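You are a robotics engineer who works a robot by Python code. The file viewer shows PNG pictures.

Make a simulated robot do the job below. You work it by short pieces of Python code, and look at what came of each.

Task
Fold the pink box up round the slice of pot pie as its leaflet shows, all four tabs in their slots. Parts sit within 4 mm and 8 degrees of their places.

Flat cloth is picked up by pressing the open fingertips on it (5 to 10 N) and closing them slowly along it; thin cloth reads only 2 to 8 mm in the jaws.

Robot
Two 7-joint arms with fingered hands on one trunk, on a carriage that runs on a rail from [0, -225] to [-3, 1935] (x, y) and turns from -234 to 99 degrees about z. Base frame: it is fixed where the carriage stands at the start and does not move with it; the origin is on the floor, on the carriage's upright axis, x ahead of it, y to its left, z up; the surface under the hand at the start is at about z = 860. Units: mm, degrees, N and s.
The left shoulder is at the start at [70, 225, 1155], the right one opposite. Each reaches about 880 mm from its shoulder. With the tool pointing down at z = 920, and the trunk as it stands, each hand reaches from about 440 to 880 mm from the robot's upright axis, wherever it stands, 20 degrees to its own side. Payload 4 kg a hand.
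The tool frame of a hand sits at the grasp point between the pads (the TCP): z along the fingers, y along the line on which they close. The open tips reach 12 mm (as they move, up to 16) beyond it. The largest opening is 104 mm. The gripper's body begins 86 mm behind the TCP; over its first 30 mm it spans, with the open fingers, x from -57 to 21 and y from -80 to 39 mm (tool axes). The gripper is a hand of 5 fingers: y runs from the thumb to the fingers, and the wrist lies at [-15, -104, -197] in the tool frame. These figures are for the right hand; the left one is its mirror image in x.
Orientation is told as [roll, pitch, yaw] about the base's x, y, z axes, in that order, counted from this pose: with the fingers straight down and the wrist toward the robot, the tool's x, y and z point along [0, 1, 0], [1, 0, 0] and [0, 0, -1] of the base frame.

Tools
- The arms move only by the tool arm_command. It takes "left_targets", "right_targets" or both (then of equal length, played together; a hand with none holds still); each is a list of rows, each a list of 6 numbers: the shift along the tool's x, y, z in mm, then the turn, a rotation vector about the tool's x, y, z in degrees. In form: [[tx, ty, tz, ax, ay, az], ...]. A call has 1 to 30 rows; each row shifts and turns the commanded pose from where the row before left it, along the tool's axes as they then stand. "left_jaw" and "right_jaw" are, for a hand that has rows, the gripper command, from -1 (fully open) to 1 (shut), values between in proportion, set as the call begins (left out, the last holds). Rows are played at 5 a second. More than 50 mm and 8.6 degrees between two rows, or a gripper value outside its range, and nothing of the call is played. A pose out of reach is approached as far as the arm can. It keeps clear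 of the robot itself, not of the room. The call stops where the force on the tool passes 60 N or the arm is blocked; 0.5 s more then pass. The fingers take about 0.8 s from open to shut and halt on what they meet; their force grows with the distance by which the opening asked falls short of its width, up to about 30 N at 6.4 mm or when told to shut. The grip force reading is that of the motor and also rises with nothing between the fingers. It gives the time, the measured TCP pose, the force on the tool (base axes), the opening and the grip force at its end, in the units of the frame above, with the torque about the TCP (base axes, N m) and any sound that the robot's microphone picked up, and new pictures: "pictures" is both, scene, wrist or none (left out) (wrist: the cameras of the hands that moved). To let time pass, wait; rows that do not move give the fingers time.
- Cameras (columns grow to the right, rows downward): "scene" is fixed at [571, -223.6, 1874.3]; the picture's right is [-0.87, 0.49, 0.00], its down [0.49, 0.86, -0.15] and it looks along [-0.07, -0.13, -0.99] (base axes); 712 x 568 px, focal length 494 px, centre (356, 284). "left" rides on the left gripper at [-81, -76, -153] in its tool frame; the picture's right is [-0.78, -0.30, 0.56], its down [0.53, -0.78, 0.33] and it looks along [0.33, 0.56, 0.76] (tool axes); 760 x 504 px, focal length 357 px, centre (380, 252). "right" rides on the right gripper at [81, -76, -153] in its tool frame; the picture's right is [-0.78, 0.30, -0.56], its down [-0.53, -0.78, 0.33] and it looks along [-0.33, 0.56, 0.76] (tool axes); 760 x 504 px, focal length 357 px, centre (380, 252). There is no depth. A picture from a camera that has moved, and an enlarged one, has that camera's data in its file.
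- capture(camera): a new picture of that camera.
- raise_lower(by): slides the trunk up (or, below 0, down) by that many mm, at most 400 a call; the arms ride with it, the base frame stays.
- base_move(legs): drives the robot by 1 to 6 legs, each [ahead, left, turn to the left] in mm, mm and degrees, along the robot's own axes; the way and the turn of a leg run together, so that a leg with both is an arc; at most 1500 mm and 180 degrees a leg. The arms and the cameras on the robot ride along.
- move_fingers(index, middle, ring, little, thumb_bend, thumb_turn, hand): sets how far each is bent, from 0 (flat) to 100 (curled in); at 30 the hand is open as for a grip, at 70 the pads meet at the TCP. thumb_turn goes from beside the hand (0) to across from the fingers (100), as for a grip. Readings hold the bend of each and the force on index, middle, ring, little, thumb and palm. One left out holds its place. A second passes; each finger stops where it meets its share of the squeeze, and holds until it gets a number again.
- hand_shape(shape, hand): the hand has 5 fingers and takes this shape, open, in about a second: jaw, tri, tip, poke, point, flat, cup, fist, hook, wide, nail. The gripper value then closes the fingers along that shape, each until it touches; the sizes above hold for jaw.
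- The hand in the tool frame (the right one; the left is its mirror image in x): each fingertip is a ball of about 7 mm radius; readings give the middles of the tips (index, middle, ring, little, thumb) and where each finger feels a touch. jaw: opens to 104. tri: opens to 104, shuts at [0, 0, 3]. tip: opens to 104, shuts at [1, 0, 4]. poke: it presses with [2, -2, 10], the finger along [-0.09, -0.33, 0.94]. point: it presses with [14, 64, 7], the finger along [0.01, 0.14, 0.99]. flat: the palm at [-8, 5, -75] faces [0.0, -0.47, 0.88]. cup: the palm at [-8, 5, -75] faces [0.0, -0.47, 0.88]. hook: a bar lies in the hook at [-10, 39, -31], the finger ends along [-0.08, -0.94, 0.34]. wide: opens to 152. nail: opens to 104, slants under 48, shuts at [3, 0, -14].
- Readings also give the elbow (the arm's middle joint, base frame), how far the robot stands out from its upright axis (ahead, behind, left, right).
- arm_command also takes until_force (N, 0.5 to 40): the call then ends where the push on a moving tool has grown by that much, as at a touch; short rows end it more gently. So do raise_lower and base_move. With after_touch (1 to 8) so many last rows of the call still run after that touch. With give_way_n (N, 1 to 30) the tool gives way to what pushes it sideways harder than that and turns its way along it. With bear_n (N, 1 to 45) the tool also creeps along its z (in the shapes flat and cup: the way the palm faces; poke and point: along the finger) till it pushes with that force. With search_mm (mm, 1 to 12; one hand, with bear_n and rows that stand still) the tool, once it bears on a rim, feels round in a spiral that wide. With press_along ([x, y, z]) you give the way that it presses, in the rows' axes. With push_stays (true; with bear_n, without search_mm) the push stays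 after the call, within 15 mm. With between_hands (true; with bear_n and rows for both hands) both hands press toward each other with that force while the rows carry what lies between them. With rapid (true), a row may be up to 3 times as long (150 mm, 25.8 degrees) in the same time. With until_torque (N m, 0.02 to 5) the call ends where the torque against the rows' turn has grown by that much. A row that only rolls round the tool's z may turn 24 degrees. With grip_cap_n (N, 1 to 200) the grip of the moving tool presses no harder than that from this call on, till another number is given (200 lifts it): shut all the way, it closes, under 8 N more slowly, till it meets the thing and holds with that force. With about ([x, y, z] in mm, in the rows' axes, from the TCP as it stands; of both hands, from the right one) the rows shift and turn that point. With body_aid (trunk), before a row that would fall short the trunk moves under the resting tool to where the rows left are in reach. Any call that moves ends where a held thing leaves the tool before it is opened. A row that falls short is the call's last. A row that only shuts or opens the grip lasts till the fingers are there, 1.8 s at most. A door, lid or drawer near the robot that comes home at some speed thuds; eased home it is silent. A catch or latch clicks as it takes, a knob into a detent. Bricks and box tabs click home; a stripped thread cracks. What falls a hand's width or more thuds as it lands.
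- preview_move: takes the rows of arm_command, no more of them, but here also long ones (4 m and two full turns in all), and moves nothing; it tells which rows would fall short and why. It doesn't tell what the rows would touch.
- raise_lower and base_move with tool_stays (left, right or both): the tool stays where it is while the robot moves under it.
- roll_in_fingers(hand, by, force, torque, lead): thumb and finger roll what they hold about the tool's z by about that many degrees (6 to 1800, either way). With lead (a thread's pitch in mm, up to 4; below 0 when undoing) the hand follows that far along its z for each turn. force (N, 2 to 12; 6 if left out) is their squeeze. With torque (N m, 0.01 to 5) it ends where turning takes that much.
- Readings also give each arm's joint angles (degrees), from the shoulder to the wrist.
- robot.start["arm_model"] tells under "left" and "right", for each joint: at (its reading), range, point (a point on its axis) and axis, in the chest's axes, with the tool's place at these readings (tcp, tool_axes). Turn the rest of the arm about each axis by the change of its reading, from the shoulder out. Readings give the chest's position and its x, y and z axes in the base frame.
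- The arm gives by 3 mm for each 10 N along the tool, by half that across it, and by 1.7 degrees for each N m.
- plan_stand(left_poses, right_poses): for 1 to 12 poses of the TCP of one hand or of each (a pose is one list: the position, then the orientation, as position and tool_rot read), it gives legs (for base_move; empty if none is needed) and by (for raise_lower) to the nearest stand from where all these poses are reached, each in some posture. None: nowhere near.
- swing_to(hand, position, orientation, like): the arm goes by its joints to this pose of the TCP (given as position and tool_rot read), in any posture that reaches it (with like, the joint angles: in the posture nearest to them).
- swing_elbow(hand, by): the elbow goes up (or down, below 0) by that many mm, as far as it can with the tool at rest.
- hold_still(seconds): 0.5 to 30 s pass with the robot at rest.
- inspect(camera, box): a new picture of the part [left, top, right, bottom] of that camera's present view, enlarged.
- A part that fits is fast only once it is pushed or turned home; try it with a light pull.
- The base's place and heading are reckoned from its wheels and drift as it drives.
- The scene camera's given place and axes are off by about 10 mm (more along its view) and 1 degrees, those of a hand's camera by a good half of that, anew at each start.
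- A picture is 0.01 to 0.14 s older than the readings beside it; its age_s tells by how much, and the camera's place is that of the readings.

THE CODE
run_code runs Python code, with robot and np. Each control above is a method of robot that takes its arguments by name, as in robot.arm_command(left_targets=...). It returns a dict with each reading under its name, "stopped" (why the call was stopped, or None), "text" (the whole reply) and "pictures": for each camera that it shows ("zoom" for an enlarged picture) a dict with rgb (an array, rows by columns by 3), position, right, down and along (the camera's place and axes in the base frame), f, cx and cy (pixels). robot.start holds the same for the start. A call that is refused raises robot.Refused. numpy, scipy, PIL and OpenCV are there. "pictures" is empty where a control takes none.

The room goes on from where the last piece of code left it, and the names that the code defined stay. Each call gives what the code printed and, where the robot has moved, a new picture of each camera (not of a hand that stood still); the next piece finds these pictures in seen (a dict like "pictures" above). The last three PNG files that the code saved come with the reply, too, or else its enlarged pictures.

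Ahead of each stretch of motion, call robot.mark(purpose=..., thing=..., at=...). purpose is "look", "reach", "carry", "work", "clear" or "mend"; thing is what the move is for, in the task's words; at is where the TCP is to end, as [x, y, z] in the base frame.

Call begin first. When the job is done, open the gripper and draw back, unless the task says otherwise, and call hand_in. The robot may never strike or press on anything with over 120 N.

Request:
begin()

```text
The code runs in /workdir/runs/start0.
time_s: 0.0
left_position: [624.1, -19.3, 1177.6]
left_tool_rot: [-0.1, 0.0, 0.0]
left_contact_force: [0.3, -0.3, -0.6]
left_ft_torque: [0.04, 0.02, -0.03]
left_grip_width: 103.8
left_grip_force: 0.1
left_shape: jaw
left_bend: [30.0, 30.0, 30.0, 30.0, 30.0, 97.0]
left_finger forces: [0.0, 0.0, 0.0, 0.1, 0.0, 0.0]
left_fingertips: [[-5.9, 57.7, 3.5], [10.3, 59.2, 3.6], [27.5, 60.4, 0.3], [43.1, 56.8, -19.9], [-0.6, -59.1, 2.4]]
left_joint angles: [84.7, -4.9, -36.3, 74.2, 25.6, -115.2, 40.7]
left_elbow: [406.3, 183.5, 1138.9]
right_position: [356.5, -419.7, 1178.0]
right_tool_rot: [0.0, 0.0, 0.1]
right_contact_force: [-0.1, 0.0, 0.5]
right_ft_torque: [-0.01, -0.01, 0.01]
right_grip_width: 103.7
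right_grip_force: 0.0
right_shape: jaw
right_bend: [30.0, 30.0, 30.0, 30.0, 30.0, 97.0]
right_finger forces: [0.0, 0.0, 0.0, 0.0, 0.0, 0.0]
right_fingertips: [[5.7, 57.9, 3.0], [-10.8, 58.5, 4.0], [-28.3, 59.3, -0.4], [-43.4, 56.7, -19.6], [0.2, -59.0, 1.5]]
right_joint angles: [10.2, 83.2, 43.7, 122.1, 93.8, -107.4, 28.7]
right_elbow: [92.2, -565.3, 1133.1]
trunk travel left (down, up): [-650.0, 290.0]
robot x, y, heading: [1.5, 0.5, 0.1]
stands out: [701.0, 228.0, 2155.0, 633.0]
chest position: [0.0, -0.1, 1154.9]
chest axes: [[1.0, 0.0, 0.0], [0.0, 1.0, 0.0], [0.0, 0.0, 1.0]]
at 0 s; pictures: scene, right, left
```

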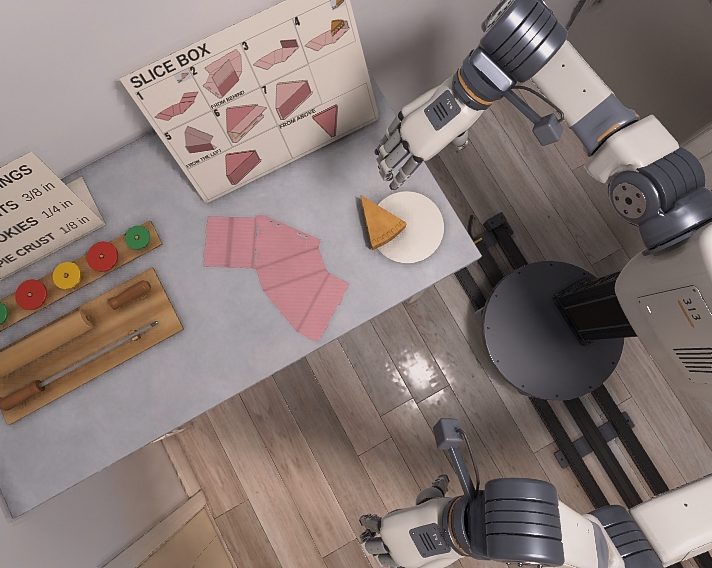

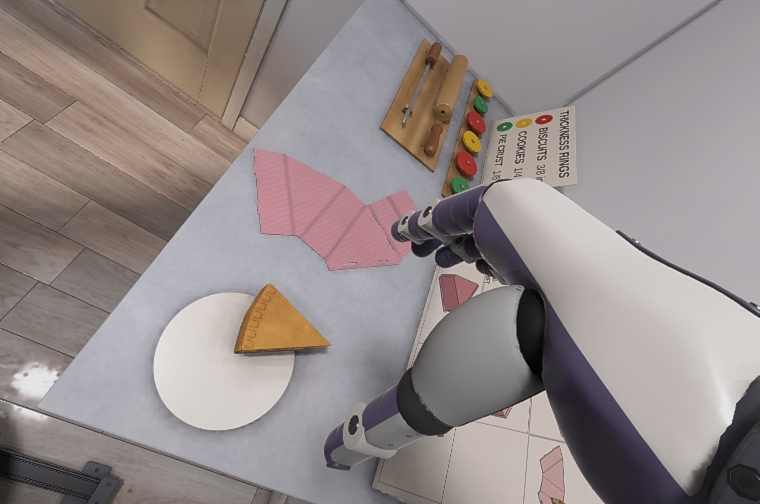

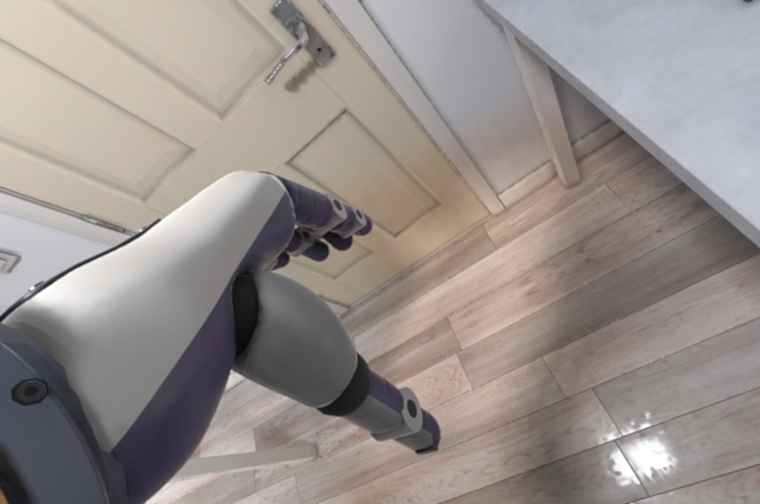

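```python
from PIL import Image
import json
def save(p,name):
    Image.fromarray(p['rgb']).save(name)
r=robot.inspect(camera='scene',box=[110,0,390,210]); save(r['pictures']['zoom'],'leaf.png'); print(r['pictures']['zoom']['rgb'].shape)
r=robot.inspect(camera='scene',box=[190,180,450,360]); save(r['pictures']['zoom'],'blank.png')
print(r['text'])
print(robot.start.keys())
print(robot.start['arm_model'])
for k,v in robot.start['pictures'].items(): print(k,{a:b for a,b in v.items() if a!='rgb'})
```

```text
(568, 712, 3)
2.74 times; it has an f, cx and cy of its own
dict_keys(['stopped', 'text', 'time_s', 'left_position', 'left_tool_rot', 'left_contact_force', 'left_ft_torque', 'left_grip_width', 'left_grip_force', 'left_shape', 'left_bend', 'left_finger forces', 'left_fingertips', 'left_joint angles', 'left_elbow', 'right_position', 'right_tool_rot', 'right_contact_force', 'right_ft_torque', 'right_grip_width', 'right_grip_force', 'right_shape', 'right_bend', 'right_finger forces', 'right_fingertips', 'right_joint angles', 'right_elbow', 'trunk travel left (down, up)', 'robot x, y, heading', 'stands out', 'chest position', 'chest axes', 'pictures', 'arm_model'])
{'left': {'at': [84.73, -4.93, -36.26, 74.22, 25.59, -115.17, 40.72], 'range': [[-66.0, 170.0], [-23.0, 147.0], [-147.0, 147.0], [2.0, 144.0], [-164.0, 164.0], [-115.0, 115.0], [-172.0, 172.0]], 'point': [[70.0, 155.0, 0.0], [70.0, 225.0, 0.0], [171.2, 216.2, -9.3], [407.7, 184.0, -15.0], [456.6, 125.1, 55.9], [520.3, -3.4, 219.6], [553.4, -3.4, 175.7]], 'axis': [[0.0, -1.0, 0.0], [0.0919, 0.0, 0.9958], [-0.9921, 0.0859, 0.0915], [-0.1233, -0.8034, -0.5826], [-0.2923, 0.5904, -0.7523], [-0.5208, -0.7581, -0.3926], [-0.6016, -0.0004, 0.7988]], 'slides': [False, False, False, False, False, False, False], 'tcp': [624.7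, -18.3, 22.4], 'tool_axes': [[-0.0005, 1.0, 0.0001], [1.0, 0.0005, -0.0002], [-0.0002, 0.0001, -1.0]]}, 'right': {'at': [10.22, 83.22, 43.75, 122.08, 93.82, -107.43, 28.71], 'range': [[-66.0, 170.0], [-23.0, 147.0], [-147.0, 147.0], [2.0, 144.0], [-164.0, 164.0], [-115.0, 115.0], [-172.0, 172.0]], 'point': [[70.0, -155.0, 0.0], [70.0, -225.0, 0.0], [72.1, -326.3, -11.9], [88.9, -564.3, -23.5], [145.5, -535.0, 59.2], [251.6, -435.3, 220.9], [284.7, -435.3, 176.9]], 'axis': [[0.0, -1.0, 0.0], [-0.9841, 0.0, -0.1775], [0.021, -0.993, -0.1163], [-0.8078, -0.0853, 0.5832], [0.4879, 0.4582, 0.743], [0.3837, -0.8771, 0.2889], [0.6018, 0.0003, -0.7986]], 'slides': [False, False, False, False, False, False, False], 'tcp': [356.1, -420.3, 23.6], 'tool_axes': [[-0.0002, 1.0, 0.0002], [1.0, 0.0002, 0.0], [0.0, 0.0002, -1.0]]}}
scene {'position': array([ 571. , -223.6, 1874.3]), 'right': array([-0.8713,  0.4908,  0.    ]), 'down': array([ 0.4856,  0.862 , -0.1453]), 'along': array([-0.0713, -0.1266, -0.9894]), 'f': 494.3, 'cx': 356.0, 'cy': 284.0, 'age_s': 0.093}
right {'position': array([ 279.4, -338.6, 1331.2]), 'right': array([ 0.2945, -0.7767,  0.5568]), 'down': array([-0.7772, -0.5337, -0.3333]), 'along': array([ 0.556 , -0.3346, -0.7609]), 'f': 356.6, 'cx': 380.0, 'cy': 252.0, 'age_s': 0.093}
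left {'position': array([ 547.3, -100.7, 1329.5]), 'right': array([-0.2948, -0.7756, -0.558 ]), 'down': array([-0.7774,  0.5343, -0.332 ]), 'along': array([ 0.5557,  0.3359, -0.7605]), 'f': 356.6, 'cx': 380.0, 'cy': 252.0, 'age_s': 0.1}
at 0 s; pictures: leaf.png, blank.png
```

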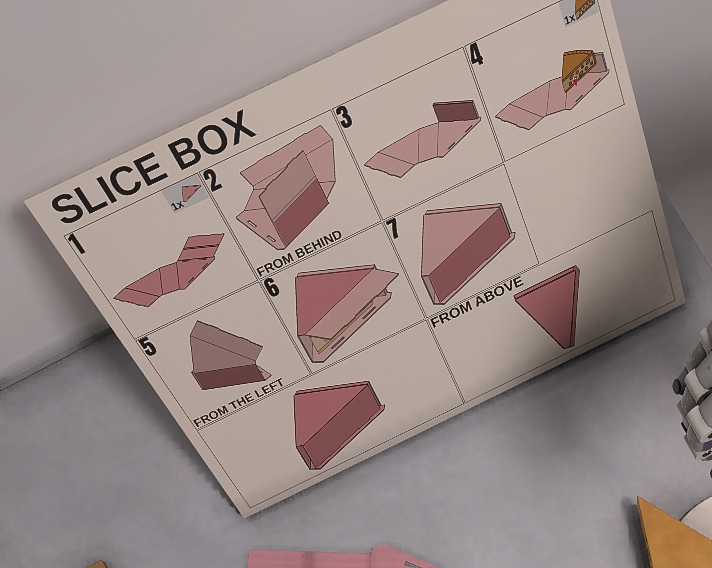

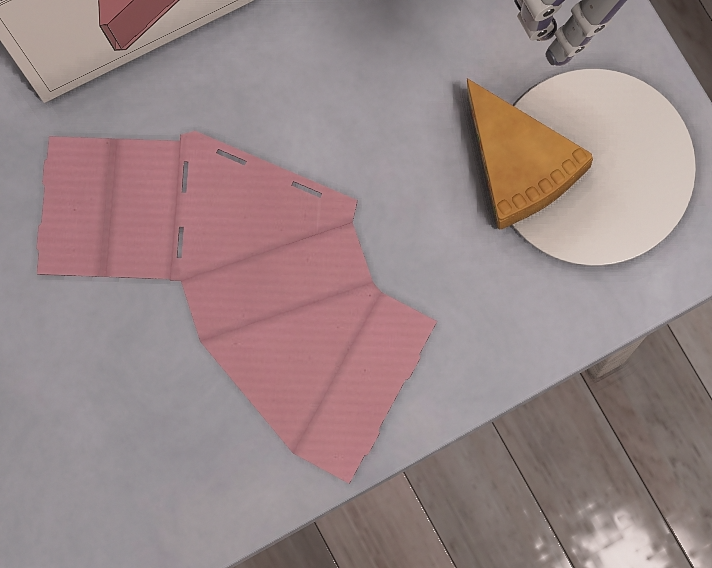

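```python
for i,b in enumerate([[135,40,255,135],[235,0,355,95],[165,85,285,190]]):
    r=robot.inspect(camera='scene',box=b); save(r['pictures']['zoom'],f'l{i}.png')
```

```text
at 0 s; pictures: l0.png, l1.png, l2.png
```

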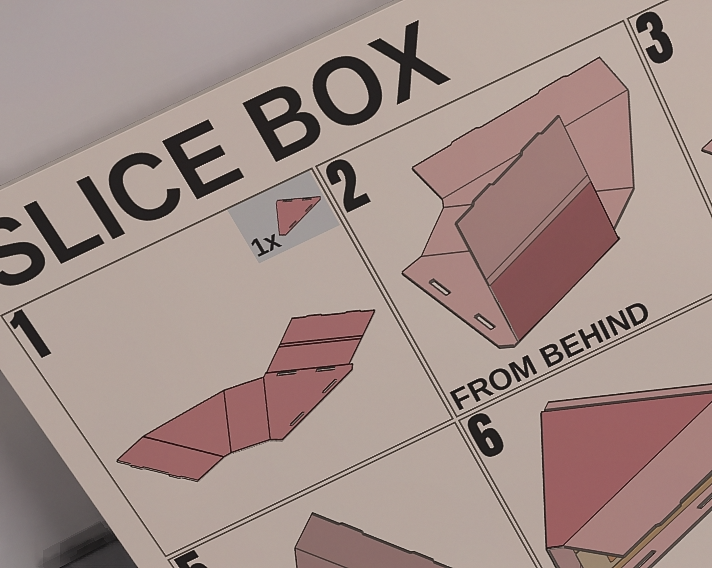

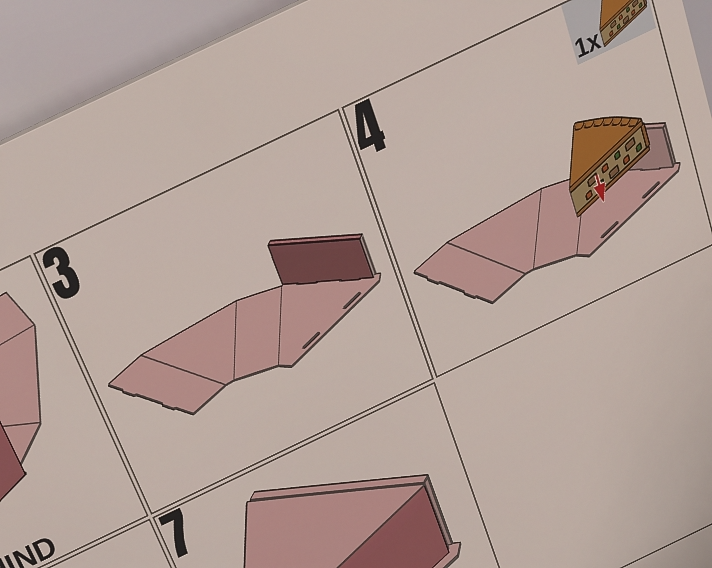

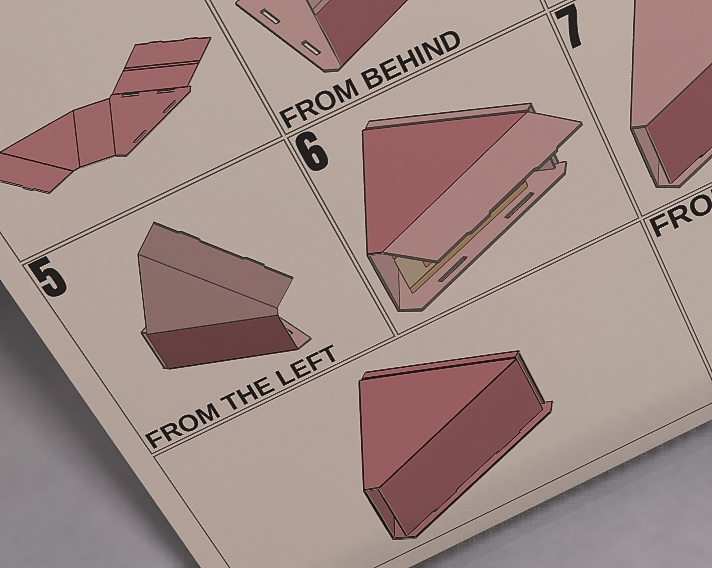

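```python
for i,b in enumerate([[250,55,370,150],[195,195,315,290],[245,245,365,350]]):
    r=robot.inspect(camera='scene',box=b); save(r['pictures']['zoom'],f'l{i}.png')
```

```text
at 0 s; pictures: l0.png, l1.png, l2.png
```

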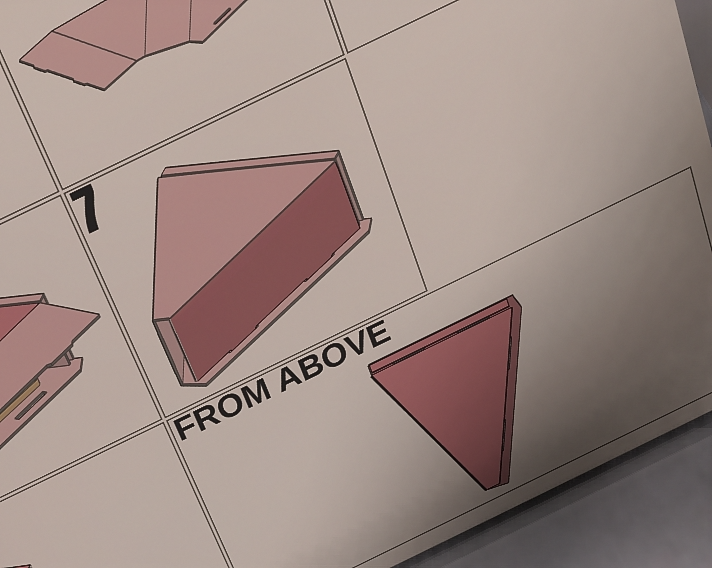

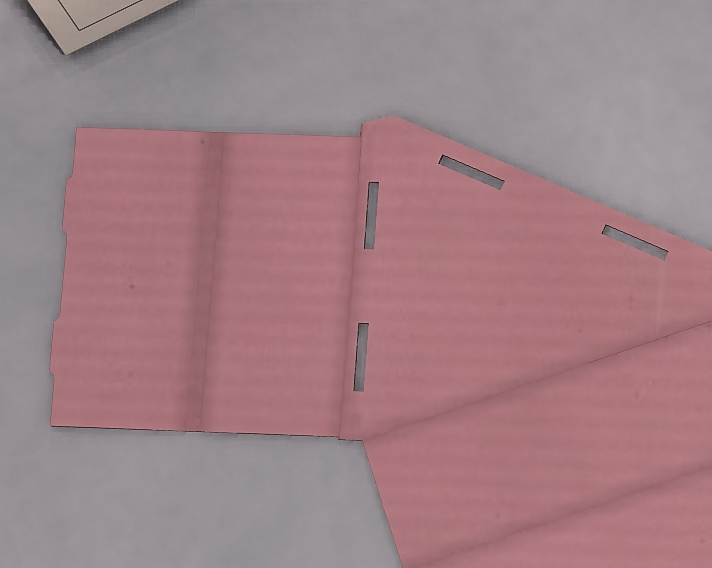

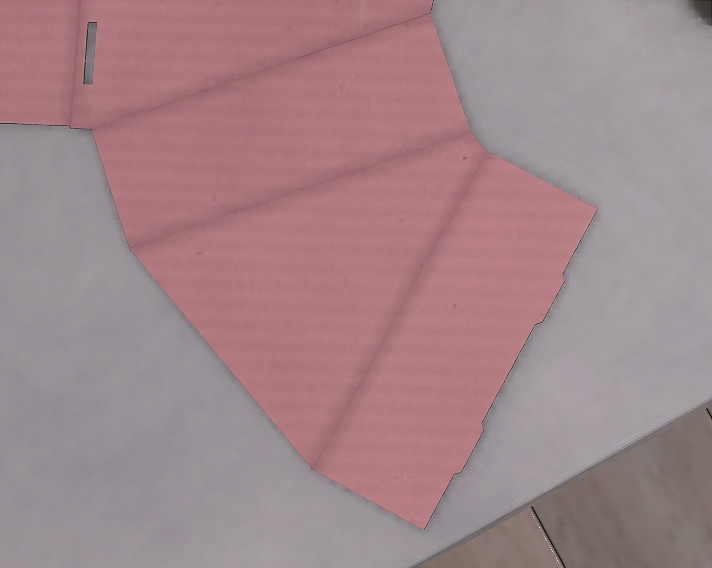

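```python
Z={}
def zoom(cam,box,name):
    r=robot.inspect(camera=cam,box=box); p=r['pictures']['zoom']; Z[name]=p; save(p,name+'.png'); return p
def ray(p,u,v):
    d=np.array(p['along'])+np.array(p['right'])*(u-p['cx'])/p['f']+np.array(p['down'])*(v-p['cy'])/p['f']
    return np.array(p['position'],float),d/np.linalg.norm(d)
def onz(p,u,v,z):
    o,d=ray(p,u,v); return o+d*(z-o[2])/d[2]
def proj(p,X):
    d=np.array(X,float)-np.array(p['position']); 
    return np.array([p['cx']+p['f']*(d@p['right'])/(d@p['along']),p['cy']+p['f']*(d@p['down'])/(d@p['along'])])
def tri(*rs):
    A=np.zeros((3,3));b=np.zeros(3)
    for o,d in rs:
        M=np.eye(3)-np.outer(d,d);A+=M;b+=M@o
    X=np.linalg.solve(A,b)
    return X,[np.linalg.norm(np.cross(X-o,d)) for o,d in rs]
np.set_printoptions(precision=1,suppress=True)
for n,c,b in [('s_pie','scene',[340,180,460,275]),('r_pie','right',[200,260,350,370]),('r_blank','right',[235,135,435,285])]:
    p=zoom(c,b,n); print({a:b for a,b in p.items() if a!='rgb'})
```

```text
{'position': array([ 571. , -223.6, 1874.3]), 'right': array([-0.9,  0.5,  0. ]), 'down': array([ 0.5,  0.9, -0.1]), 'along': array([-0.1, -0.1, -1. ]), 'f': 2932.8, 'cx': 94.9, 'cy': 619.2, 'age_s': 0.093}
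{'position': array([ 279.4, -338.6, 1331.2]), 'right': array([ 0.3, -0.8,  0.6]), 'down': array([-0.8, -0.5, -0.3]), 'along': array([ 0.6, -0.3, -0.8]), 'f': 1634.1, 'cx': 861.1, 'cy': -36.7, 'age_s': 0.093}
{'position': array([ 279.4, -338.6, 1331.2]), 'right': array([ 0.3, -0.8,  0.6]), 'down': array([-0.8, -0.5, -0.3]), 'along': array([ 0.6, -0.3, -0.8]), 'f': 1198.3, 'cx': 531.2, 'cy': 393.1, 'age_s': 0.093}
at 0 s; pictures: s_pie.png, r_pie.png, r_blank.png
```

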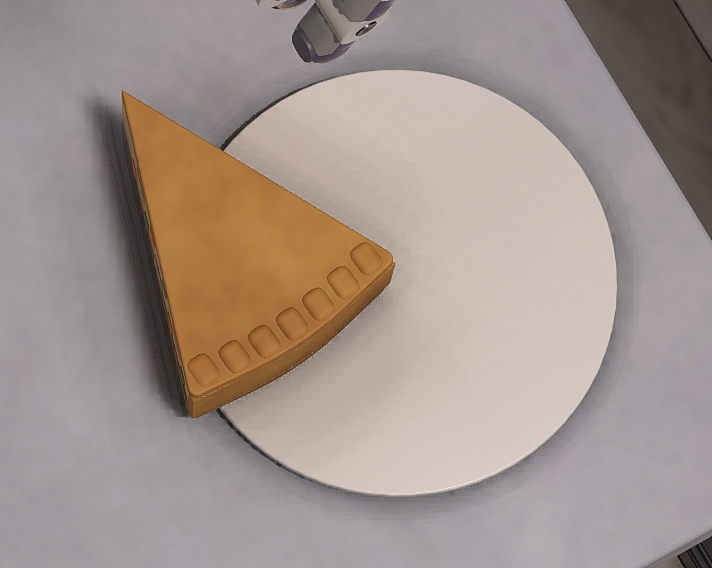

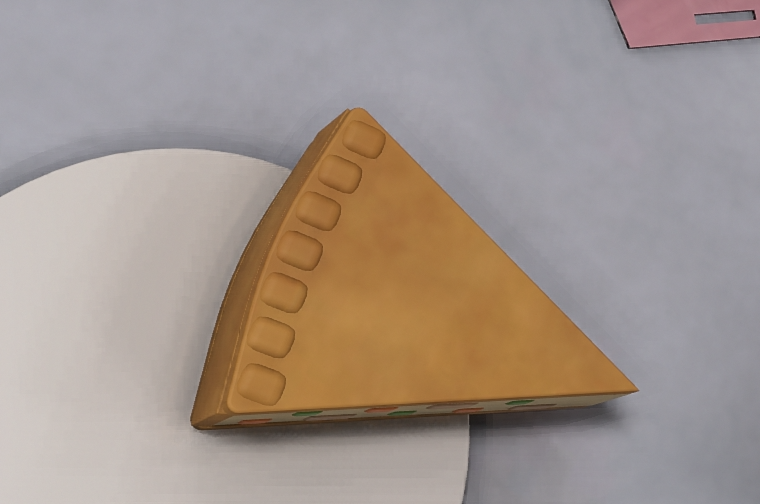

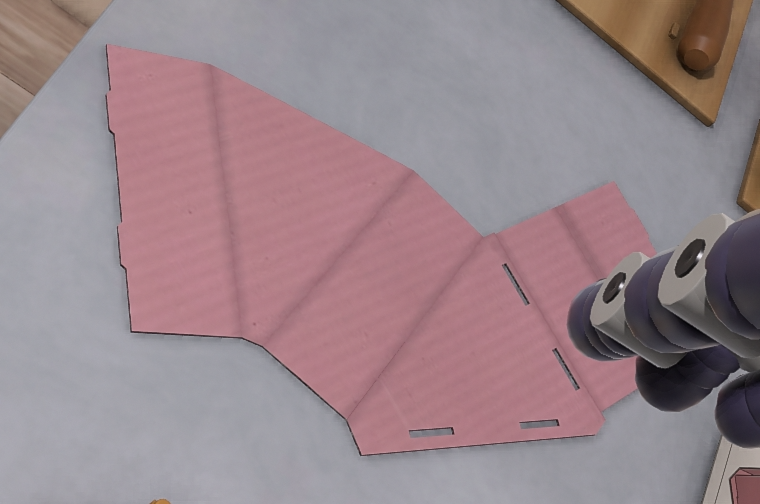

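```python
pa=zoom('scene',[195,195,315,290],'sA'); pb=zoom('scene',[245,245,365,350],'sB'); pc=zoom('scene',[250,205,370,300],'sC')
rb=Z['r_blank']
pairs={'cw_far_back':((pb,424,529),(rb,107,44)),'cw_far_front':((pb,597,210),(rb,131,331)),'lid_back_far':((pb,311,467),(rb,209,64)),
'lid_back_near':((pb,129,247),(rb,414,171)),'side_back':((pb,93,129),(rb,483,236)),'base_corner':((pa,397,116),(rb,595,434)),'inner_corner':((pa,51,426),(rb,613,182))}
for k,(a,b) in pairs.items():
    X,e=tri(ray(*a),ray(*b)); print(k,X,np.round(e,1),onz(*a,861),onz(*b,861))
sp=Z['s_pie'];rp=Z['r_pie']
for k,(a,b) in {'tip':((sp,123,91),(rp,638,390)),'cL':((sp,190,396),(rp,357,108)),'cR':((sp,393,257),(rp,229,410))}.items():
    X,e=tri(ray(*a),ray(*b)); print(k,X,np.round(e,1))
```

```text
cw_far_back [ 624.5 -287.   892.1] [2.8 2.8] [ 625.6 -286.3  861. ] [ 649.8 -286.3  861. ]
cw_far_front [ 511.9 -358.2  896.1] [2.7 2.7] [ 509.4 -360.2  861. ] [ 531.3 -362.6  861. ]
lid_back_far [ 649.4 -326.   891.7] [1.5 1.5] [ 651.6 -327.6  861. ] [ 675.7 -326.7  861. ]
lid_back_near [ 669.1 -430.   893.5] [1.3 1.3] [ 672.3 -435.5  861. ] [ 698.2 -438.3  861. ]
side_back [ 659.8 -475.   895.6] [1. 1.] [ 663.  -482.8  861. ] [ 690.1 -487.   861. ]
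base_corner [ 597.1 -568.1  898.4] [0.2 0.2] [ 598.2 -581.   861. ] [ 624.6 -588.2  861. ]
inner_corner [ 750.7 -532.1  892.1] [0.6 0.6] [ 756.4 -541.3  861. ] [ 784.2 -546.5  861. ]
tip [ 409.8 -491.3  946.2] [0.6 0.6]
cL [ 440.6 -394.3  939.2] [2.2 2.2]
cR [ 361.5 -400.7  948.5] [2.5 2.5]
at 0 s; pictures: sA.png, sB.png, sC.png
```

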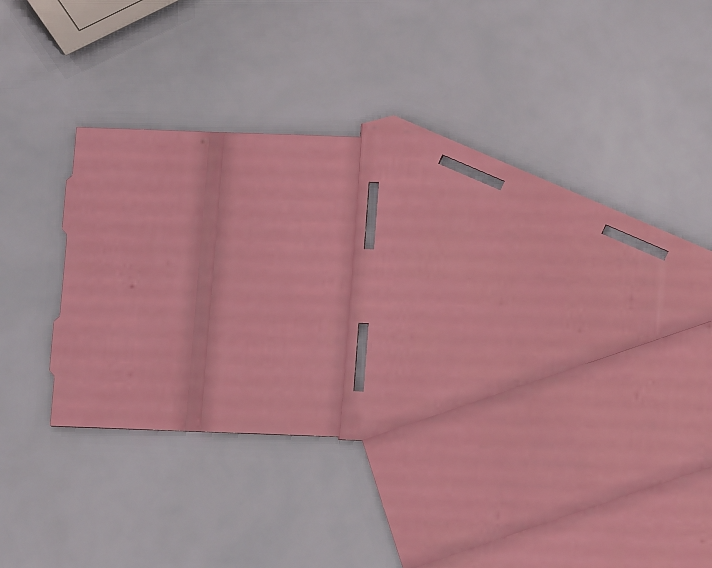

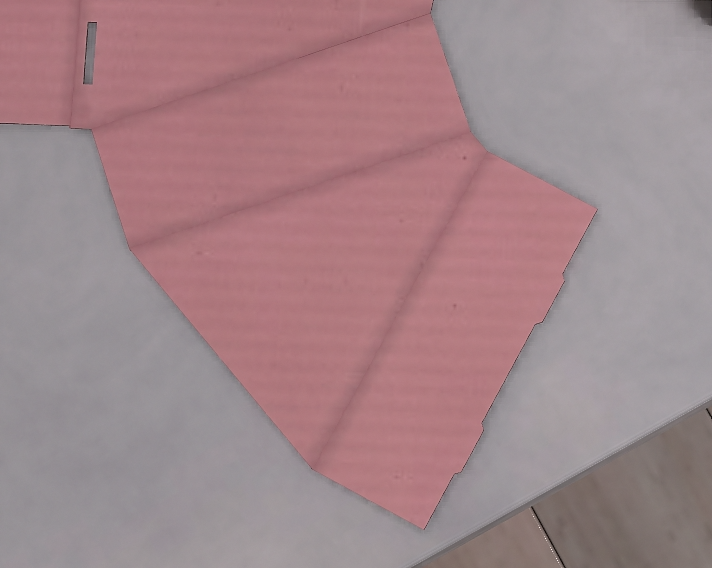

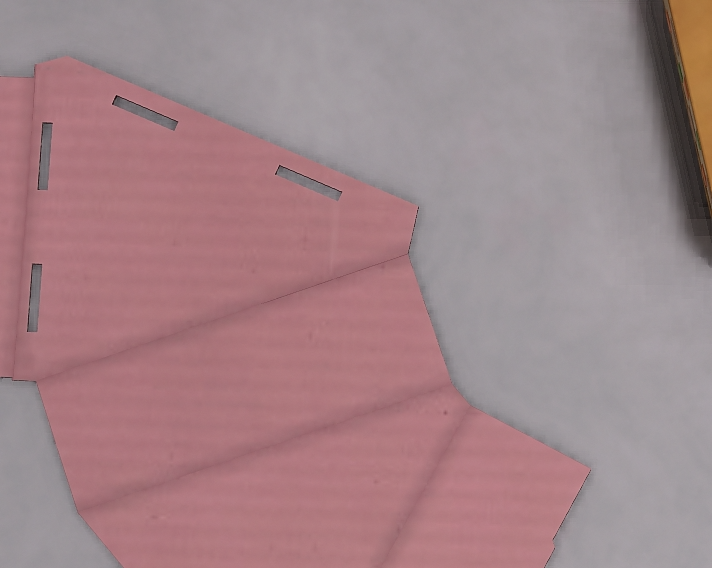

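```python
zoom('right',[300,215,426,299],'r_edge'); zoom('right',[300,400,426,484],'r_thumb'); zoom('scene',[360,120,455,196],'s_rh')
S=robot.start
from scipy.spatial.transform import Rotation as Rot
R0=np.array([[0,1,0],[1,0,0],[0,0,-1.]]).T
def Rm(rpy): return Rot.from_euler('xyz',rpy,degrees=True).as_matrix()@R0
def rpy_of(R): return Rot.from_matrix(R@R0.T).as_euler('xyz',degrees=True)
for h in ['left','right']:
    R=Rm(S[h+'_tool_rot']);P=np.array(S[h+'_position'])
    for t in S[h+'_fingertips']:
        X=P+R@np.array(t); print(h,X,proj(S['pictures']['scene'],X),proj(Z['s_rh'],X),proj(S['pictures'][h],X),proj(Z['r_thumb'],X),proj(Z['r_edge'],X))
```

```text
left [ 681.8  -25.2 1174.1] [356.6 528.7] [ -24.2 3054.2] [361.2 231.4] [-1424.2 -4726.4] [-1424.2 -3616.4]
left [ 683.3   -9.  1174. ] [361.6 540.5] [  13.1 3142.5] [341.2 243.9] [-1572.5 -4889.4] [-1572.5 -3779.4]
left [ 684.5    8.2 1177.3] [367.3 554. ] [  55.4 3243.3] [317.7 255.2] [-1747.  -5129.3] [-1747.  -4019.3]
left [ 680.9   23.8 1197.4] [376.1 570.1] [ 121.6 3364.2] [277.4 262.8] [-2014.8 -5728.2] [-2014.8 -4618.2]
left [ 565.   -19.9 1175.2] [434.  487.4] [ 554.4 2746.2] [422.1 438.3] [-2652.5 -5146.9] [-2652.5 -4036.9]
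right [ 414.4 -413.9 1175. ] [385.3 189.9] [189.8 522.2] [398.3 231.4] [  592.  -1011.7] [592.   98.3]
right [ 415.  -430.4 1174. ] [379.3 180.9] [145.2 455.4] [417.5 245.7] [ 706.8 -926.1] [706.8 183.9]
right [ 415.8 -447.9 1178.4] [373.  170.2] [ 98.5 375.4] [442.4 257. ] [ 856.2 -858. ] [856.2 252. ]
right [ 413.3 -463.  1197.6] [369.9 155.7] [ 74.6 266.5] [481.  263.3] [1088.  -820.4] [1088.   289.6]
right [ 297.5 -419.6 1176.5] [451.6 149.2] [685.6 218.2] [338.8 437.9] [234.8 227.3] [ 234.8 1337.3]
at 0 s; pictures: r_edge.png, r_thumb.png, s_rh.png
```

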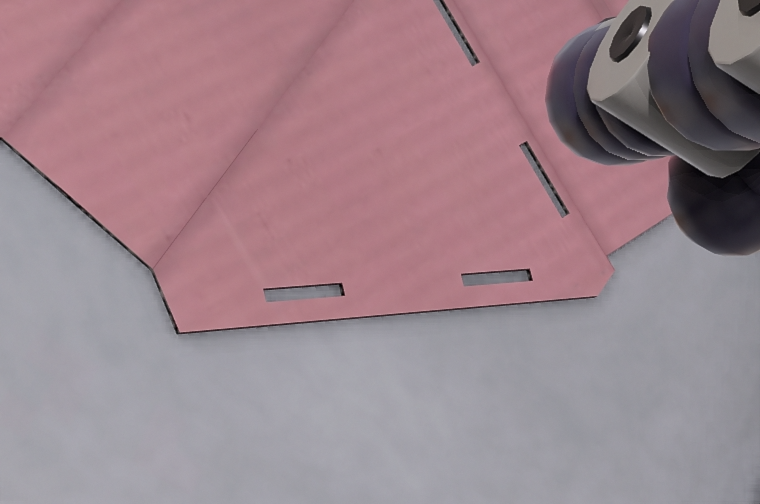

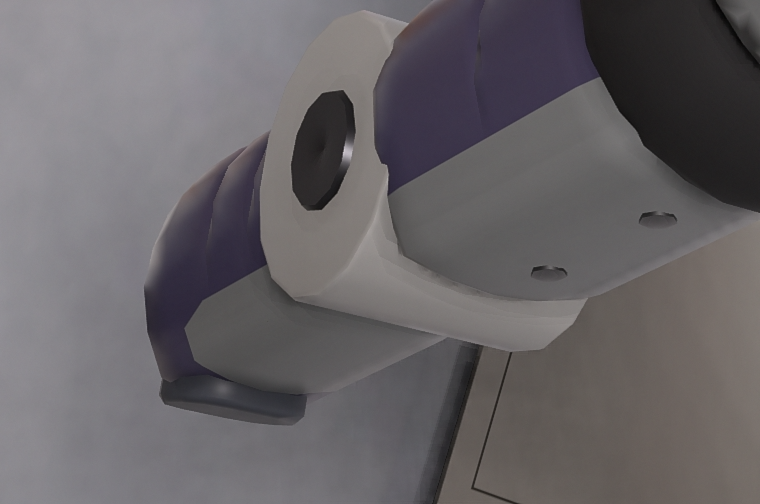

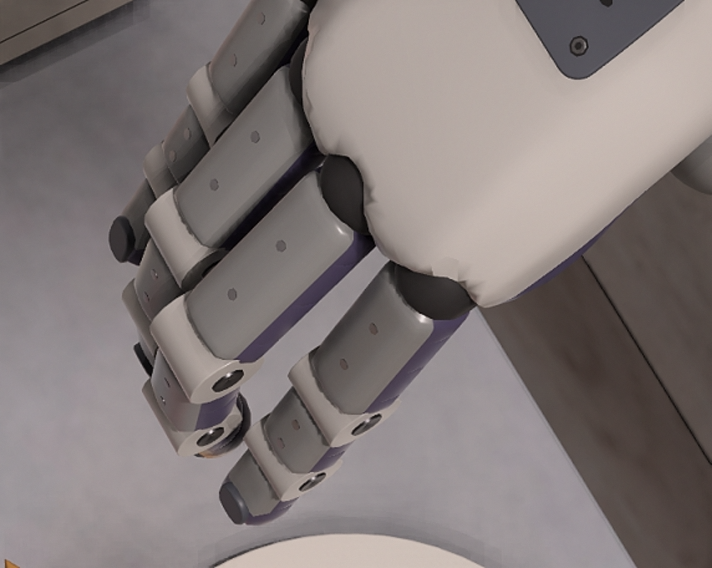

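```python
zoom('scene',[400,0,712,250],'s_wall'); zoom('scene',[340,480,460,568],'s_lh'); zoom('right',[360,250,660,504],'r_leaf')
sc=S['pictures']['scene']; rc=S['pictures']['right']
for n,uv in {'tab corner':(481,256),'tab corner far':(10,517),'leaf BL':(207,202),'leaf BR':(378,119),'plate c':(408,228),'board':(183,327),'board2':(152,267)}.items():
    print(n,onz(sc,*uv,860))
for n,uv in {'tab corner':(39,404),'leaf B':(372,485),'leaf B2':(436,268),'plate c':(224,361),'board':(380,128),'board2':(433,170),'edge':(260,125)}.items():
    print('r',n,onz(rc,*uv,860))
```

```text
tab corner [ 241.1 -276.6  860. ]
tab corner far [1306.9 -284.8  860. ]
leaf BL [ 687.4 -662.3  860. ]
leaf BR [ 277.6 -646.7  860. ]
plate c [ 343.8 -403.6  860. ]
board [ 850.3 -449.7  860. ]
board2 [ 850.8 -593.3  860. ]
r tab corner [ 260.7 -279.3  860. ]
r leaf B [ 299.2 -655.2  860. ]
r leaf B2 [ 667.8 -667.5  860. ]
r plate c [ 360.2 -405.9  860. ]
r board [ 883.  -447.5  860. ]
r board2 [ 889.2 -595.   860. ]
r edge [ 696.1 -272.2  860. ]
at 0 s; pictures: s_wall.png, s_lh.png, r_leaf.png
```

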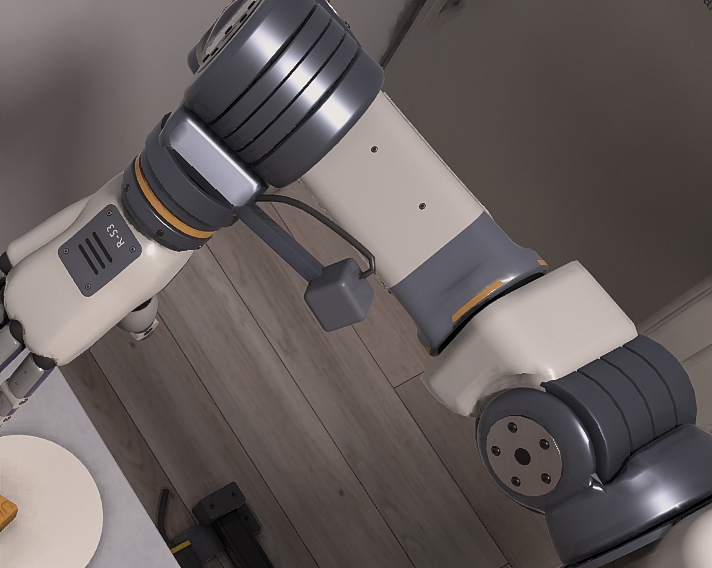

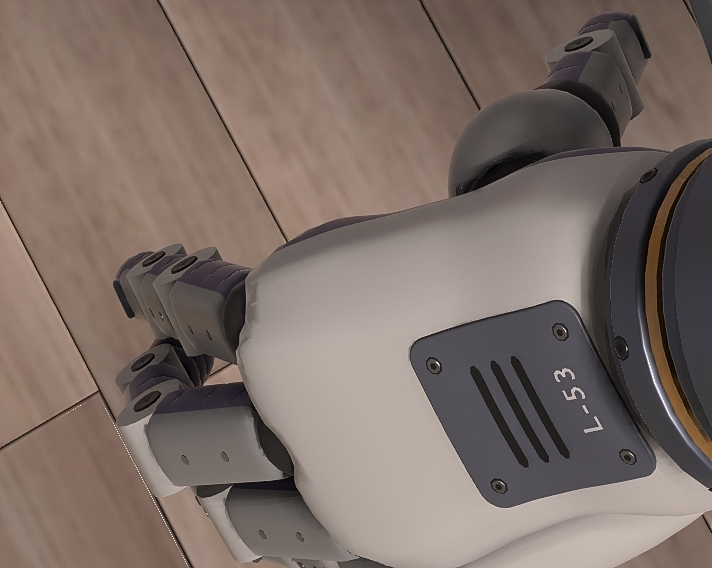

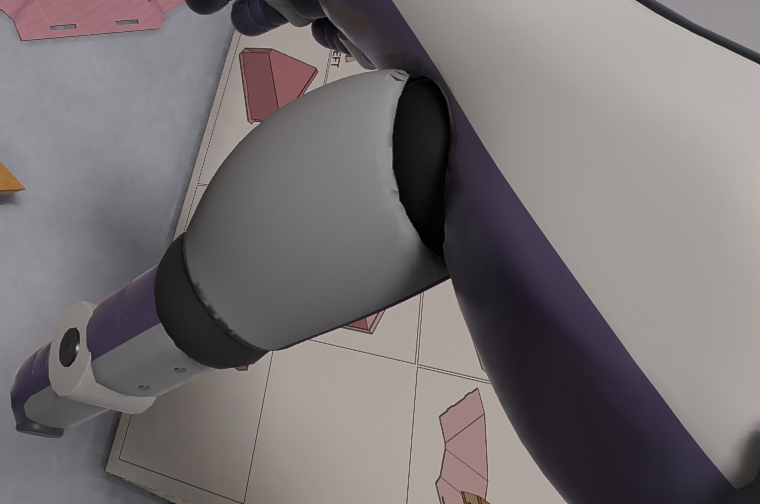

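```python
from scipy.optimize import least_squares
pa=Z['sA'];pb=Z['sB'];pc=Z['sC'];rb=Z['r_blank'];re_=Z['r_edge']
def adj(p,x):
    q=dict(p);Rr=Rot.from_rotvec(np.radians(x[:3])).as_matrix()
    q['position']=np.array(p['position'])+x[3:6]
    for k in ['right','down','along']: q[k]=Rr@np.array(p[k])
    return q
prs=[((pb,424,529),(rb,107,44)),((pb,597,210),(rb,131,331)),((pb,311,467),(rb,209,64)),((pb,129,247),(rb,414,171)),((pb,93,129),(rb,483,236)),((pa,397,116),(re_,597,296)),((pa,51,426),(rb,613,182)),((pc,418,207),(re_,178,333)),((pc,408,254),(re_,153,268)),((sc,481,256),(rc,39,404)),((sc,183,327),(rc,380,128))]
def tip(h,i,S=S): return np.array(S[h+'_position'])+Rm(S[h+'_tool_rot'])@np.array(S[h+'_fingertips'][i])
ft=[(Z['s_rh'],248,497,tip('right',0)),(Z['s_lh'],137,275,tip('left',0)),(Z['s_lh'],612,38,tip('left',4))]
def res(x):
    r=[]
    for a,b in prs:
        r+=list((onz(adj(a[0],x[:6]),a[1],a[2],x[12])-onz(adj(b[0],x[6:12]),b[1],b[2],x[12]))[:2]/(1.0 if a[0] is not sc else 3))
    for p,u,v,X in ft: r+=list((onz(adj(p,x[:6]),u,v,X[2])-X)[:2]/2.5)
    r+=list(x[:3]/0.6)+list(x[3:6]/np.array([6,6,12]))+list(x[6:9]/0.35)+list(x[9:12]/3.5)+[(x[12]-861.5)/4]
    return r
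o=least_squares(res,np.r_[np.zeros(12),861.5]); print(np.round(o.x,2).tolist()); print(o.fun)
xs=o.x[:6].copy(); zt=o.x[12]
def sp_(p,u,v,z=None): return onz(adj(p,xs),u,v,zt if z is None else z)
pts={'hingeR':(pa,362,123),'hingeL':(pa,339,438),'flapR0':(pa,360,137),'flapL0':(pa,339,436),'c1R':(pa,225,133),'c2R':(pa,206,132),'c1L':(pa,203,432),'c2L':(pa,184,431),'endR':(pa,77,127),'endL':(pa,51,426),
'tab1a':(pa,66,181),'tab1b':(pa,62,231),'tab2a':(pa,54,321),'tab2b':(pa,50,372),
'slot1a':(pa,369,182),'slot1b':(pa,379,183),'slot1c':(pa,374,249),'slot2a':(pa,358,323),'slot2c':(pa,363,391),
'baseC':(pa,397,116),'sideB':(pa,363,440),'tipR':(pc,418,207),'tipL':(pc,408,254),
's3a':(pc,116,95),'s3b':(pc,112,105),'s3c':(pc,178,122),'s4a':(pc,279,165),'s4b':(pc,275,174),'s4c':(pc,342,192),
'lidB':(pb,129,247),'lidF':(pb,471,131),'cwF':(pb,486,150),'cwB':(pb,311,467),'cwEF':(pb,597,210),'cwEB':(pb,424,529),'t3a':(pb,565,280),'t3b':(pb,543,321),'t4a':(pb,483,430),'t4b':(pb,461,472)}
W={k:sp_(*v) for k,v in pts.items()}
O=(W['flapR0']+W['flapL0'])/2
av=(W['endR']+W['endL'])/2-O; av/=np.linalg.norm(av); bv=np.cross([0,0,1],av)
print('O',O,'ang',np.degrees(np.arctan2(av[1],av[0])))
B={k:np.array([(v-O)@av,(v-O)@bv]) for k,v in W.items()}
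for k in W: print(k,W[k],B[k])
for k,(a,b) in {'tip':((sp,123,91),(rp,638,390)),'cL':((sp,190,396),(rp,357,108)),'cR':((sp,393,257),(rp,229,410)),'cLb':((sp,193,417),(rp,318,135)),'cRb':((sp,391,281),(rp,193,427))}.items():
    X,e=tri(ray(adj(a[0],xs),*a[1:]),ray(adj(b[0],o.x[6:12]),*b[1:])); print(k,X,np.round(e,1))
for n,uv in {'tab corner':(481,256),'tab corner far':(10,517),'leaf BL':(207,202),'leaf BR':(378,119),'plate c':(408,228)}.items():
    print(n,sp_(sc,*uv))
```

```text
[-0.19, -0.69, 0.29, 6.16, 4.08, 11.01, 0.09, -0.07, -0.17, -0.74, 1.13, -3.03, 863.93]
[-0.6  0.1  0.2  0.3  0.4 -1.5  0.1 -0.1 -0.8  0.2 -0.5  0.9  1.4  0.2
  0.5  0.1 -0.3  0.3 -0.8  0.1 -0.4 -1.5  0.3 -0.2  0.6 -0.6 -1.2  0.3
 -0.3 -1.2  0.5  1.   0.7  0.9  0.3 -0.2 -0.5 -0.2  0.3 -0.9  0.6]
O [ 662.4 -536.7  863.9] ang -31.305871900707565
hingeR [ 631.  -587.6  863.9] [ -0.4 -59.8]
hingeL [ 691.2 -489.4  863.9] [ 0.  55.3]
flapR0 [ 634.  -583.3  863.9] [ -0.1 -54.6]
flapL0 [ 690.9 -490.   863.9] [ 0.1 54.6]
c1R [ 675.8 -608.5  863.9] [ 48.7 -54.4]
c2R [ 681.6 -612.2  863.9] [ 55.6 -54.5]
c1L [ 732.4 -514.9  863.9] [48.5 54.9]
c2L [ 738.1 -518.5  863.9] [55.3 54.8]
endR [ 721.5 -636.6  863.9] [102.4 -54.7]
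endL [ 778.7 -543.3  863.9] [102.8  54.7]
tab1a [ 733.9 -620.7  863.9] [104.7 -34.6]
tab1b [ 743.4 -604.9  863.9] [104.7 -16.2]
tab2a [ 760.7 -576.8  863.9] [104.8  16.7]
tab2b [ 770.2 -560.9  863.9] [104.7  35.3]
slot1a [ 638.9 -566.9  863.9] [ -4.4 -38.1]
slot1b [ 635.9 -564.9  863.9] [ -8.  -37.9]
slot1c [ 648.7 -544.2  863.9] [ -7.8 -13.6]
slot2a [ 666.1 -523.   863.9] [-3.9 13.6]
slot2c [ 675.9 -500.3  863.9] [-7.4 38.1]
baseC [ 618.8 -583.7  863.9] [-12.9 -62.9]
sideB [ 684.1 -484.6  863.9] [-8.6 55.7]
tipR [ 536.  -473.8  863.9] [-140.7  -12. ]
tipL [ 547.3 -460.5  863.9] [-138.     5.2]
s3a [ 611.1 -563.1  863.9] [-30.1 -49.3]
s3b [ 614.  -560.5  863.9] [-28.9 -45.5]
s3c [ 596.3 -543.4  863.9] [-53.1 -40.1]
s4a [ 572.1 -511.7  863.9] [-90.2 -25.6]
s4b [ 574.9 -509.4  863.9] [-88.9 -22.2]
s4c [ 557.1 -491.9  863.9] [-113.3  -16.5]
lidB [ 692.9 -436.4  863.9] [-26.  101.5]
lidF [ 555.8 -411.8  863.9] [-156.    51.3]
cwF [ 554.3 -402.4  863.9] [-162.1   58.5]
cwB [ 671.3 -327.5  863.9] [-101.1  183.3]
cwEF [ 528.1 -360.9  863.9] [-206.1   80.4]
cwEB [ 644.9 -285.9  863.9] [-145.3  205.1]
t3a [ 552.1 -343.1  863.9] [-194.9  108. ]
t3b [ 567.1 -333.4  863.9] [-187.1  124.2]
t4a [ 607.3 -307.9  863.9] [-166.   166.8]
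t4b [ 622.2 -298.   863.9] [-158.4  183.1]
tip [ 421.  -504.6  907.8] [0. 0.]
cL [ 453.3 -399.9  905.2] [0.1 0.1]
cR [ 369.3 -407.8  908.4] [0. 0.]
cLb [ 452.4 -398.2  876.5] [0.1 0.1]
cRb [ 368.1 -406.5  879.5] [0.3 0.3]
tab corner [ 258.7 -277.9  863.9]
tab corner far [1337.6 -281.3  863.9]
leaf BL [ 709.3 -665.5  863.9]
leaf BR [ 296.8 -649.7  863.9]
plate c [ 362.  -405.   863.9]
at 0 s; pictures: none, as the robot has not moved
```

```python
AM=S['arm_model']
def fk(h,q,full=False):
    m=AM[h];R=np.eye(3);t=np.zeros(3);P=[]
    for i in range(7):
        p=np.array(m['point'][i]);ax=np.array(m['axis'][i]);ax=ax/np.linalg.norm(ax)
        P.append(R@p+t)
        Ri=Rot.from_rotvec(ax*np.radians(q[i]-m['at'][i])).as_matrix()
        t=R@(p-Ri@p)+t;R=R@Ri
    X=R@np.array(m['tcp'])+t;Rt=R@np.array(m['tool_axes']).T
    return (X,Rt,P) if full else (X,Rt)
def Rz(d): return Rot.from_euler('z',d,degrees=True).as_matrix()
def ik(h,X,R,stand,q0=None,w=0.02):
    C=np.array([0,stand[0],stand[2]]);Rc=Rz(stand[1]);m=AM[h];lo,hi=np.array(m['range']).T
    Xl=Rc.T@(X-C);Rl=Rc.T@R
    q0=np.clip(np.array(m['at'] if q0 is None else q0,float),lo+1,hi-1)
    def f(q):
        x,r=fk(h,q);return np.r_[x-Xl,5*np.degrees(Rot.from_matrix(r@Rl.T).as_rotvec()),w*(q-q0)]
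    o=least_squares(f,q0,bounds=(lo,hi));x,r,P=fk(h,o.x,True)
    return o.x,np.linalg.norm(o.fun[:6]),Rc@P[3]+C,Rc@P[5]+C
ang0=np.degrees(np.arctan2(av[1],av[0]));ZT=861.
def bw(a,b,h): return np.array([O[0],O[1],ZT])+a*av+b*bv+np.array([0,0,h])
def Rb(yaw,pitch=0,roll=0): # yaw from the box axis; pitch>0 = wrist lowered toward its own side; roll about the heading
    return Rz(ang0+yaw)@Rot.from_euler('x',roll,degrees=True).as_matrix()@Rot.from_euler('y',-pitch,degrees=True).as_matrix()@R0
keys=[('left','scoop',bw(90,0,5),Rb(0)),('left','up',bw(0,20,95),Rb(0)),('left','fold',bw(-20,20,62),Rb(0,40)),('left','pinch',bw(-3,20,25),Rb(0)),
('left','pie',np.array([414,-430,890.]),Rm([0,0,6])),('left','place',bw(-50,0,15),Rb(-90)),('left','lid',bw(-150,130,5),Rb(-30)),
('right','hold',bw(-85,0,7)-Rb(60)@np.array([-11,105,-19]),Rb(60)),('right','holdwall',bw(-3,-10,57)-Rb(45)@np.array([-11,105,-19]),Rb(45))]
for st in [(-225,-35,1155),(-225,-45,1155),(-170,-42,1155)]:
    print(st)
    for h,n,X,R in keys:
        q0=[50,20,0,70,0,-60,0]
        q,e,el,wr=ik(h,X,R,st,q0);print('  ',n,np.round(q),round(e,1),'el',el,'wr',wr)
print(sp_(sc,118,78,1100),sp_(sc,118,78,1130))
for uv in [(150,128),(0,200),(365,62),(75,165)]: print(uv,sp_(sc,*uv))
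for uv in [(395,3),(500,98)]: print('r',onz(rc,*uv,861))
print(robot.plan_stand(left_poses=[list(X)+list(rpy_of(R)) for h,n,X,R in keys if h=='left'],right_poses=[list(X)+list(rpy_of(R)) for h,n,X,R in keys if h=='right'])['text'])
```

```text
(-225, -35, 1155)
   scoop [ 67.  -6.  -6.  30.  -5. -61.  14.] 0.0 el [ 425.3 -296.5 1043.7] wr [ 657.9 -516.4 1063.2]
   up [ 54.  -3.  -9.  75.  -3. -92.  12.] 0.0 el [ 408.2 -262.4  971.2] wr [ 591.4 -452.5 1153.2]
   fold [ 23.  -4. -10. 100. -19. -48.  17.] 0.0 el [ 292.4 -188.2  849.7] wr [ 486.9 -389.  1006.9]
   pinch [ 47.  -3.  -9.  74.  -3. -85.  13.] 0.0 el [ 388.8 -247.1  937.4] wr [ 588.8 -451.  1083.2]
   pie [  14.  -21.  -29.  118.  -53. -115.   38.] 0.0 el [ 186.7 -241.6  854.8] wr [ 308.6 -426.  1087.2]
   place [  58.    2.   -4.   50.   42. -101.  -75.] 0.0 el [ 437.  -244.7  992.9] wr [ 686.7 -429.2 1073.2]
   lid [ 25.  22.  -3. 107.  36. -93. -11.] 0.0 el [380.2 -65.8 875.4] wr [ 564.8 -248.9 1063.2]
   hold [ 39.  -2. -25.  85.  36. -89. -29.] 0.0 el [ 124.1 -563.5  900.7] wr [ 407.9 -596.6 1046.3]
   holdwall [ 48.  -9. -21.  75.  24. -87. -19.] 0.0 el [ 174.5 -550.6  942.5] wr [ 452.1 -597.1 1096.3]
(-225, -45, 1155)
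   scoop [ 56.   5.  -3.  53.  -3. -72.  13.] 0.0 el [ 433.9 -302.1  980.9] wr [ 657.9 -516.4 1063.2]
   up [ 48.   7.  -2.  86.  -1. -98.  11.] 0.0 el [ 423.  -276.2  944.9] wr [ 591.4 -452.5 1153.2]
   fold [ 17.   1.  -0. 109. -17. -51.  15.] 0.0 el [ 296.7 -195.5  836. ] wr [ 486.9 -389.  1006.9]
   pinch [ 41.   6.  -2.  85.  -2. -90.  12.] 0.0 el [ 400.6 -256.1  911.5] wr [ 588.8 -451.  1083.2]
   pie [  11.  -20.  -20.  126.  -57. -115.   35.] 0.0 el [ 179.5 -257.4  846.9] wr [ 308.6 -426.  1087.2]
   place [  49.   15.   -1.   65.   50. -105.  -68.] 0.0 el [ 454.5 -241.6  956.1] wr [ 686.7 -429.2 1073.2]
   lid [ 14.  26.  12. 114.  38. -95. -12.] 0.0 el [381.9 -75.8 864.6] wr [ 564.8 -248.9 1063.2]
   hold [ 42. -13. -28.  73.  33. -86. -35.] 0.0 el [ 117.8 -537.1  923.4] wr [ 407.9 -596.6 1046.3]
   holdwall [ 52. -21. -22.  61.  22. -82. -24.] 0.0 el [ 163.6 -527.6  974.6] wr [ 452.1 -597.1 1096.3]
(-170, -42, 1155)
   scoop [ 74.  -3.  -5.  17.  -7. -55.  18.] 0.1 el [ 435.8 -285.4 1077.7] wr [ 657.8 -516.3 1063.2]
   up [ 56.  -1.  -6.  71.  -5. -91.  15.] 0.0 el [ 415.  -249.2  978.9] wr [ 591.4 -452.5 1153.2]
   fold [ 24.  -4.  -7.  97. -25. -48.  20.] 0.0 el [ 302.2 -175.5  854.7] wr [ 486.9 -389.  1006.9]
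   pinch [ 49.  -1.  -6.  71.  -6. -84.  16.] 0.0 el [ 397.7 -233.6  945.1] wr [ 588.8 -451.  1083.2]
   pie [  18.  -22.  -24.  113.  -54. -115.   42.] 0.0 el [ 197.  -225.3  863.4] wr [ 308.6 -426.  1087.2]
   place [ 59.   5.  -1.  47.  40. -99. -73.] 0.0 el [ 445.  -231.6  999.9] wr [ 686.7 -429.2 1073.2]
   lid [ 24.  21.  -0. 107.  32. -93.  -8.] 0.0 el [393.7 -55.3 873.2] wr [ 564.8 -248.9 1063.2]
   hold [ 44.  -8. -22.  71.  36. -87. -40.] 0.0 el [ 123.  -508.9  928.3] wr [ 407.9 -596.6 1046.3]
   holdwall [ 54. -15. -17.  59.  25. -83. -29.] 0.0 el [ 168.8 -501.9  979.9] wr [ 452.1 -597.1 1096.3]
[ 713.7 -834.9 1100. ] [ 708.4 -811.4 1130. ]
(150, 128) [ 743.4 -877.8  863.9]
(0, 200) [1098.6 -889.3  863.9]
(365, 62) [ 255.6 -781.4  863.9]
(75, 165) [ 923.6 -881.5  863.9]
r [1314.4 -333.6  861. ]
r [1363.8 -738.6  861. ]
legs: None
by: None
at 0 s; pictures: scene
```

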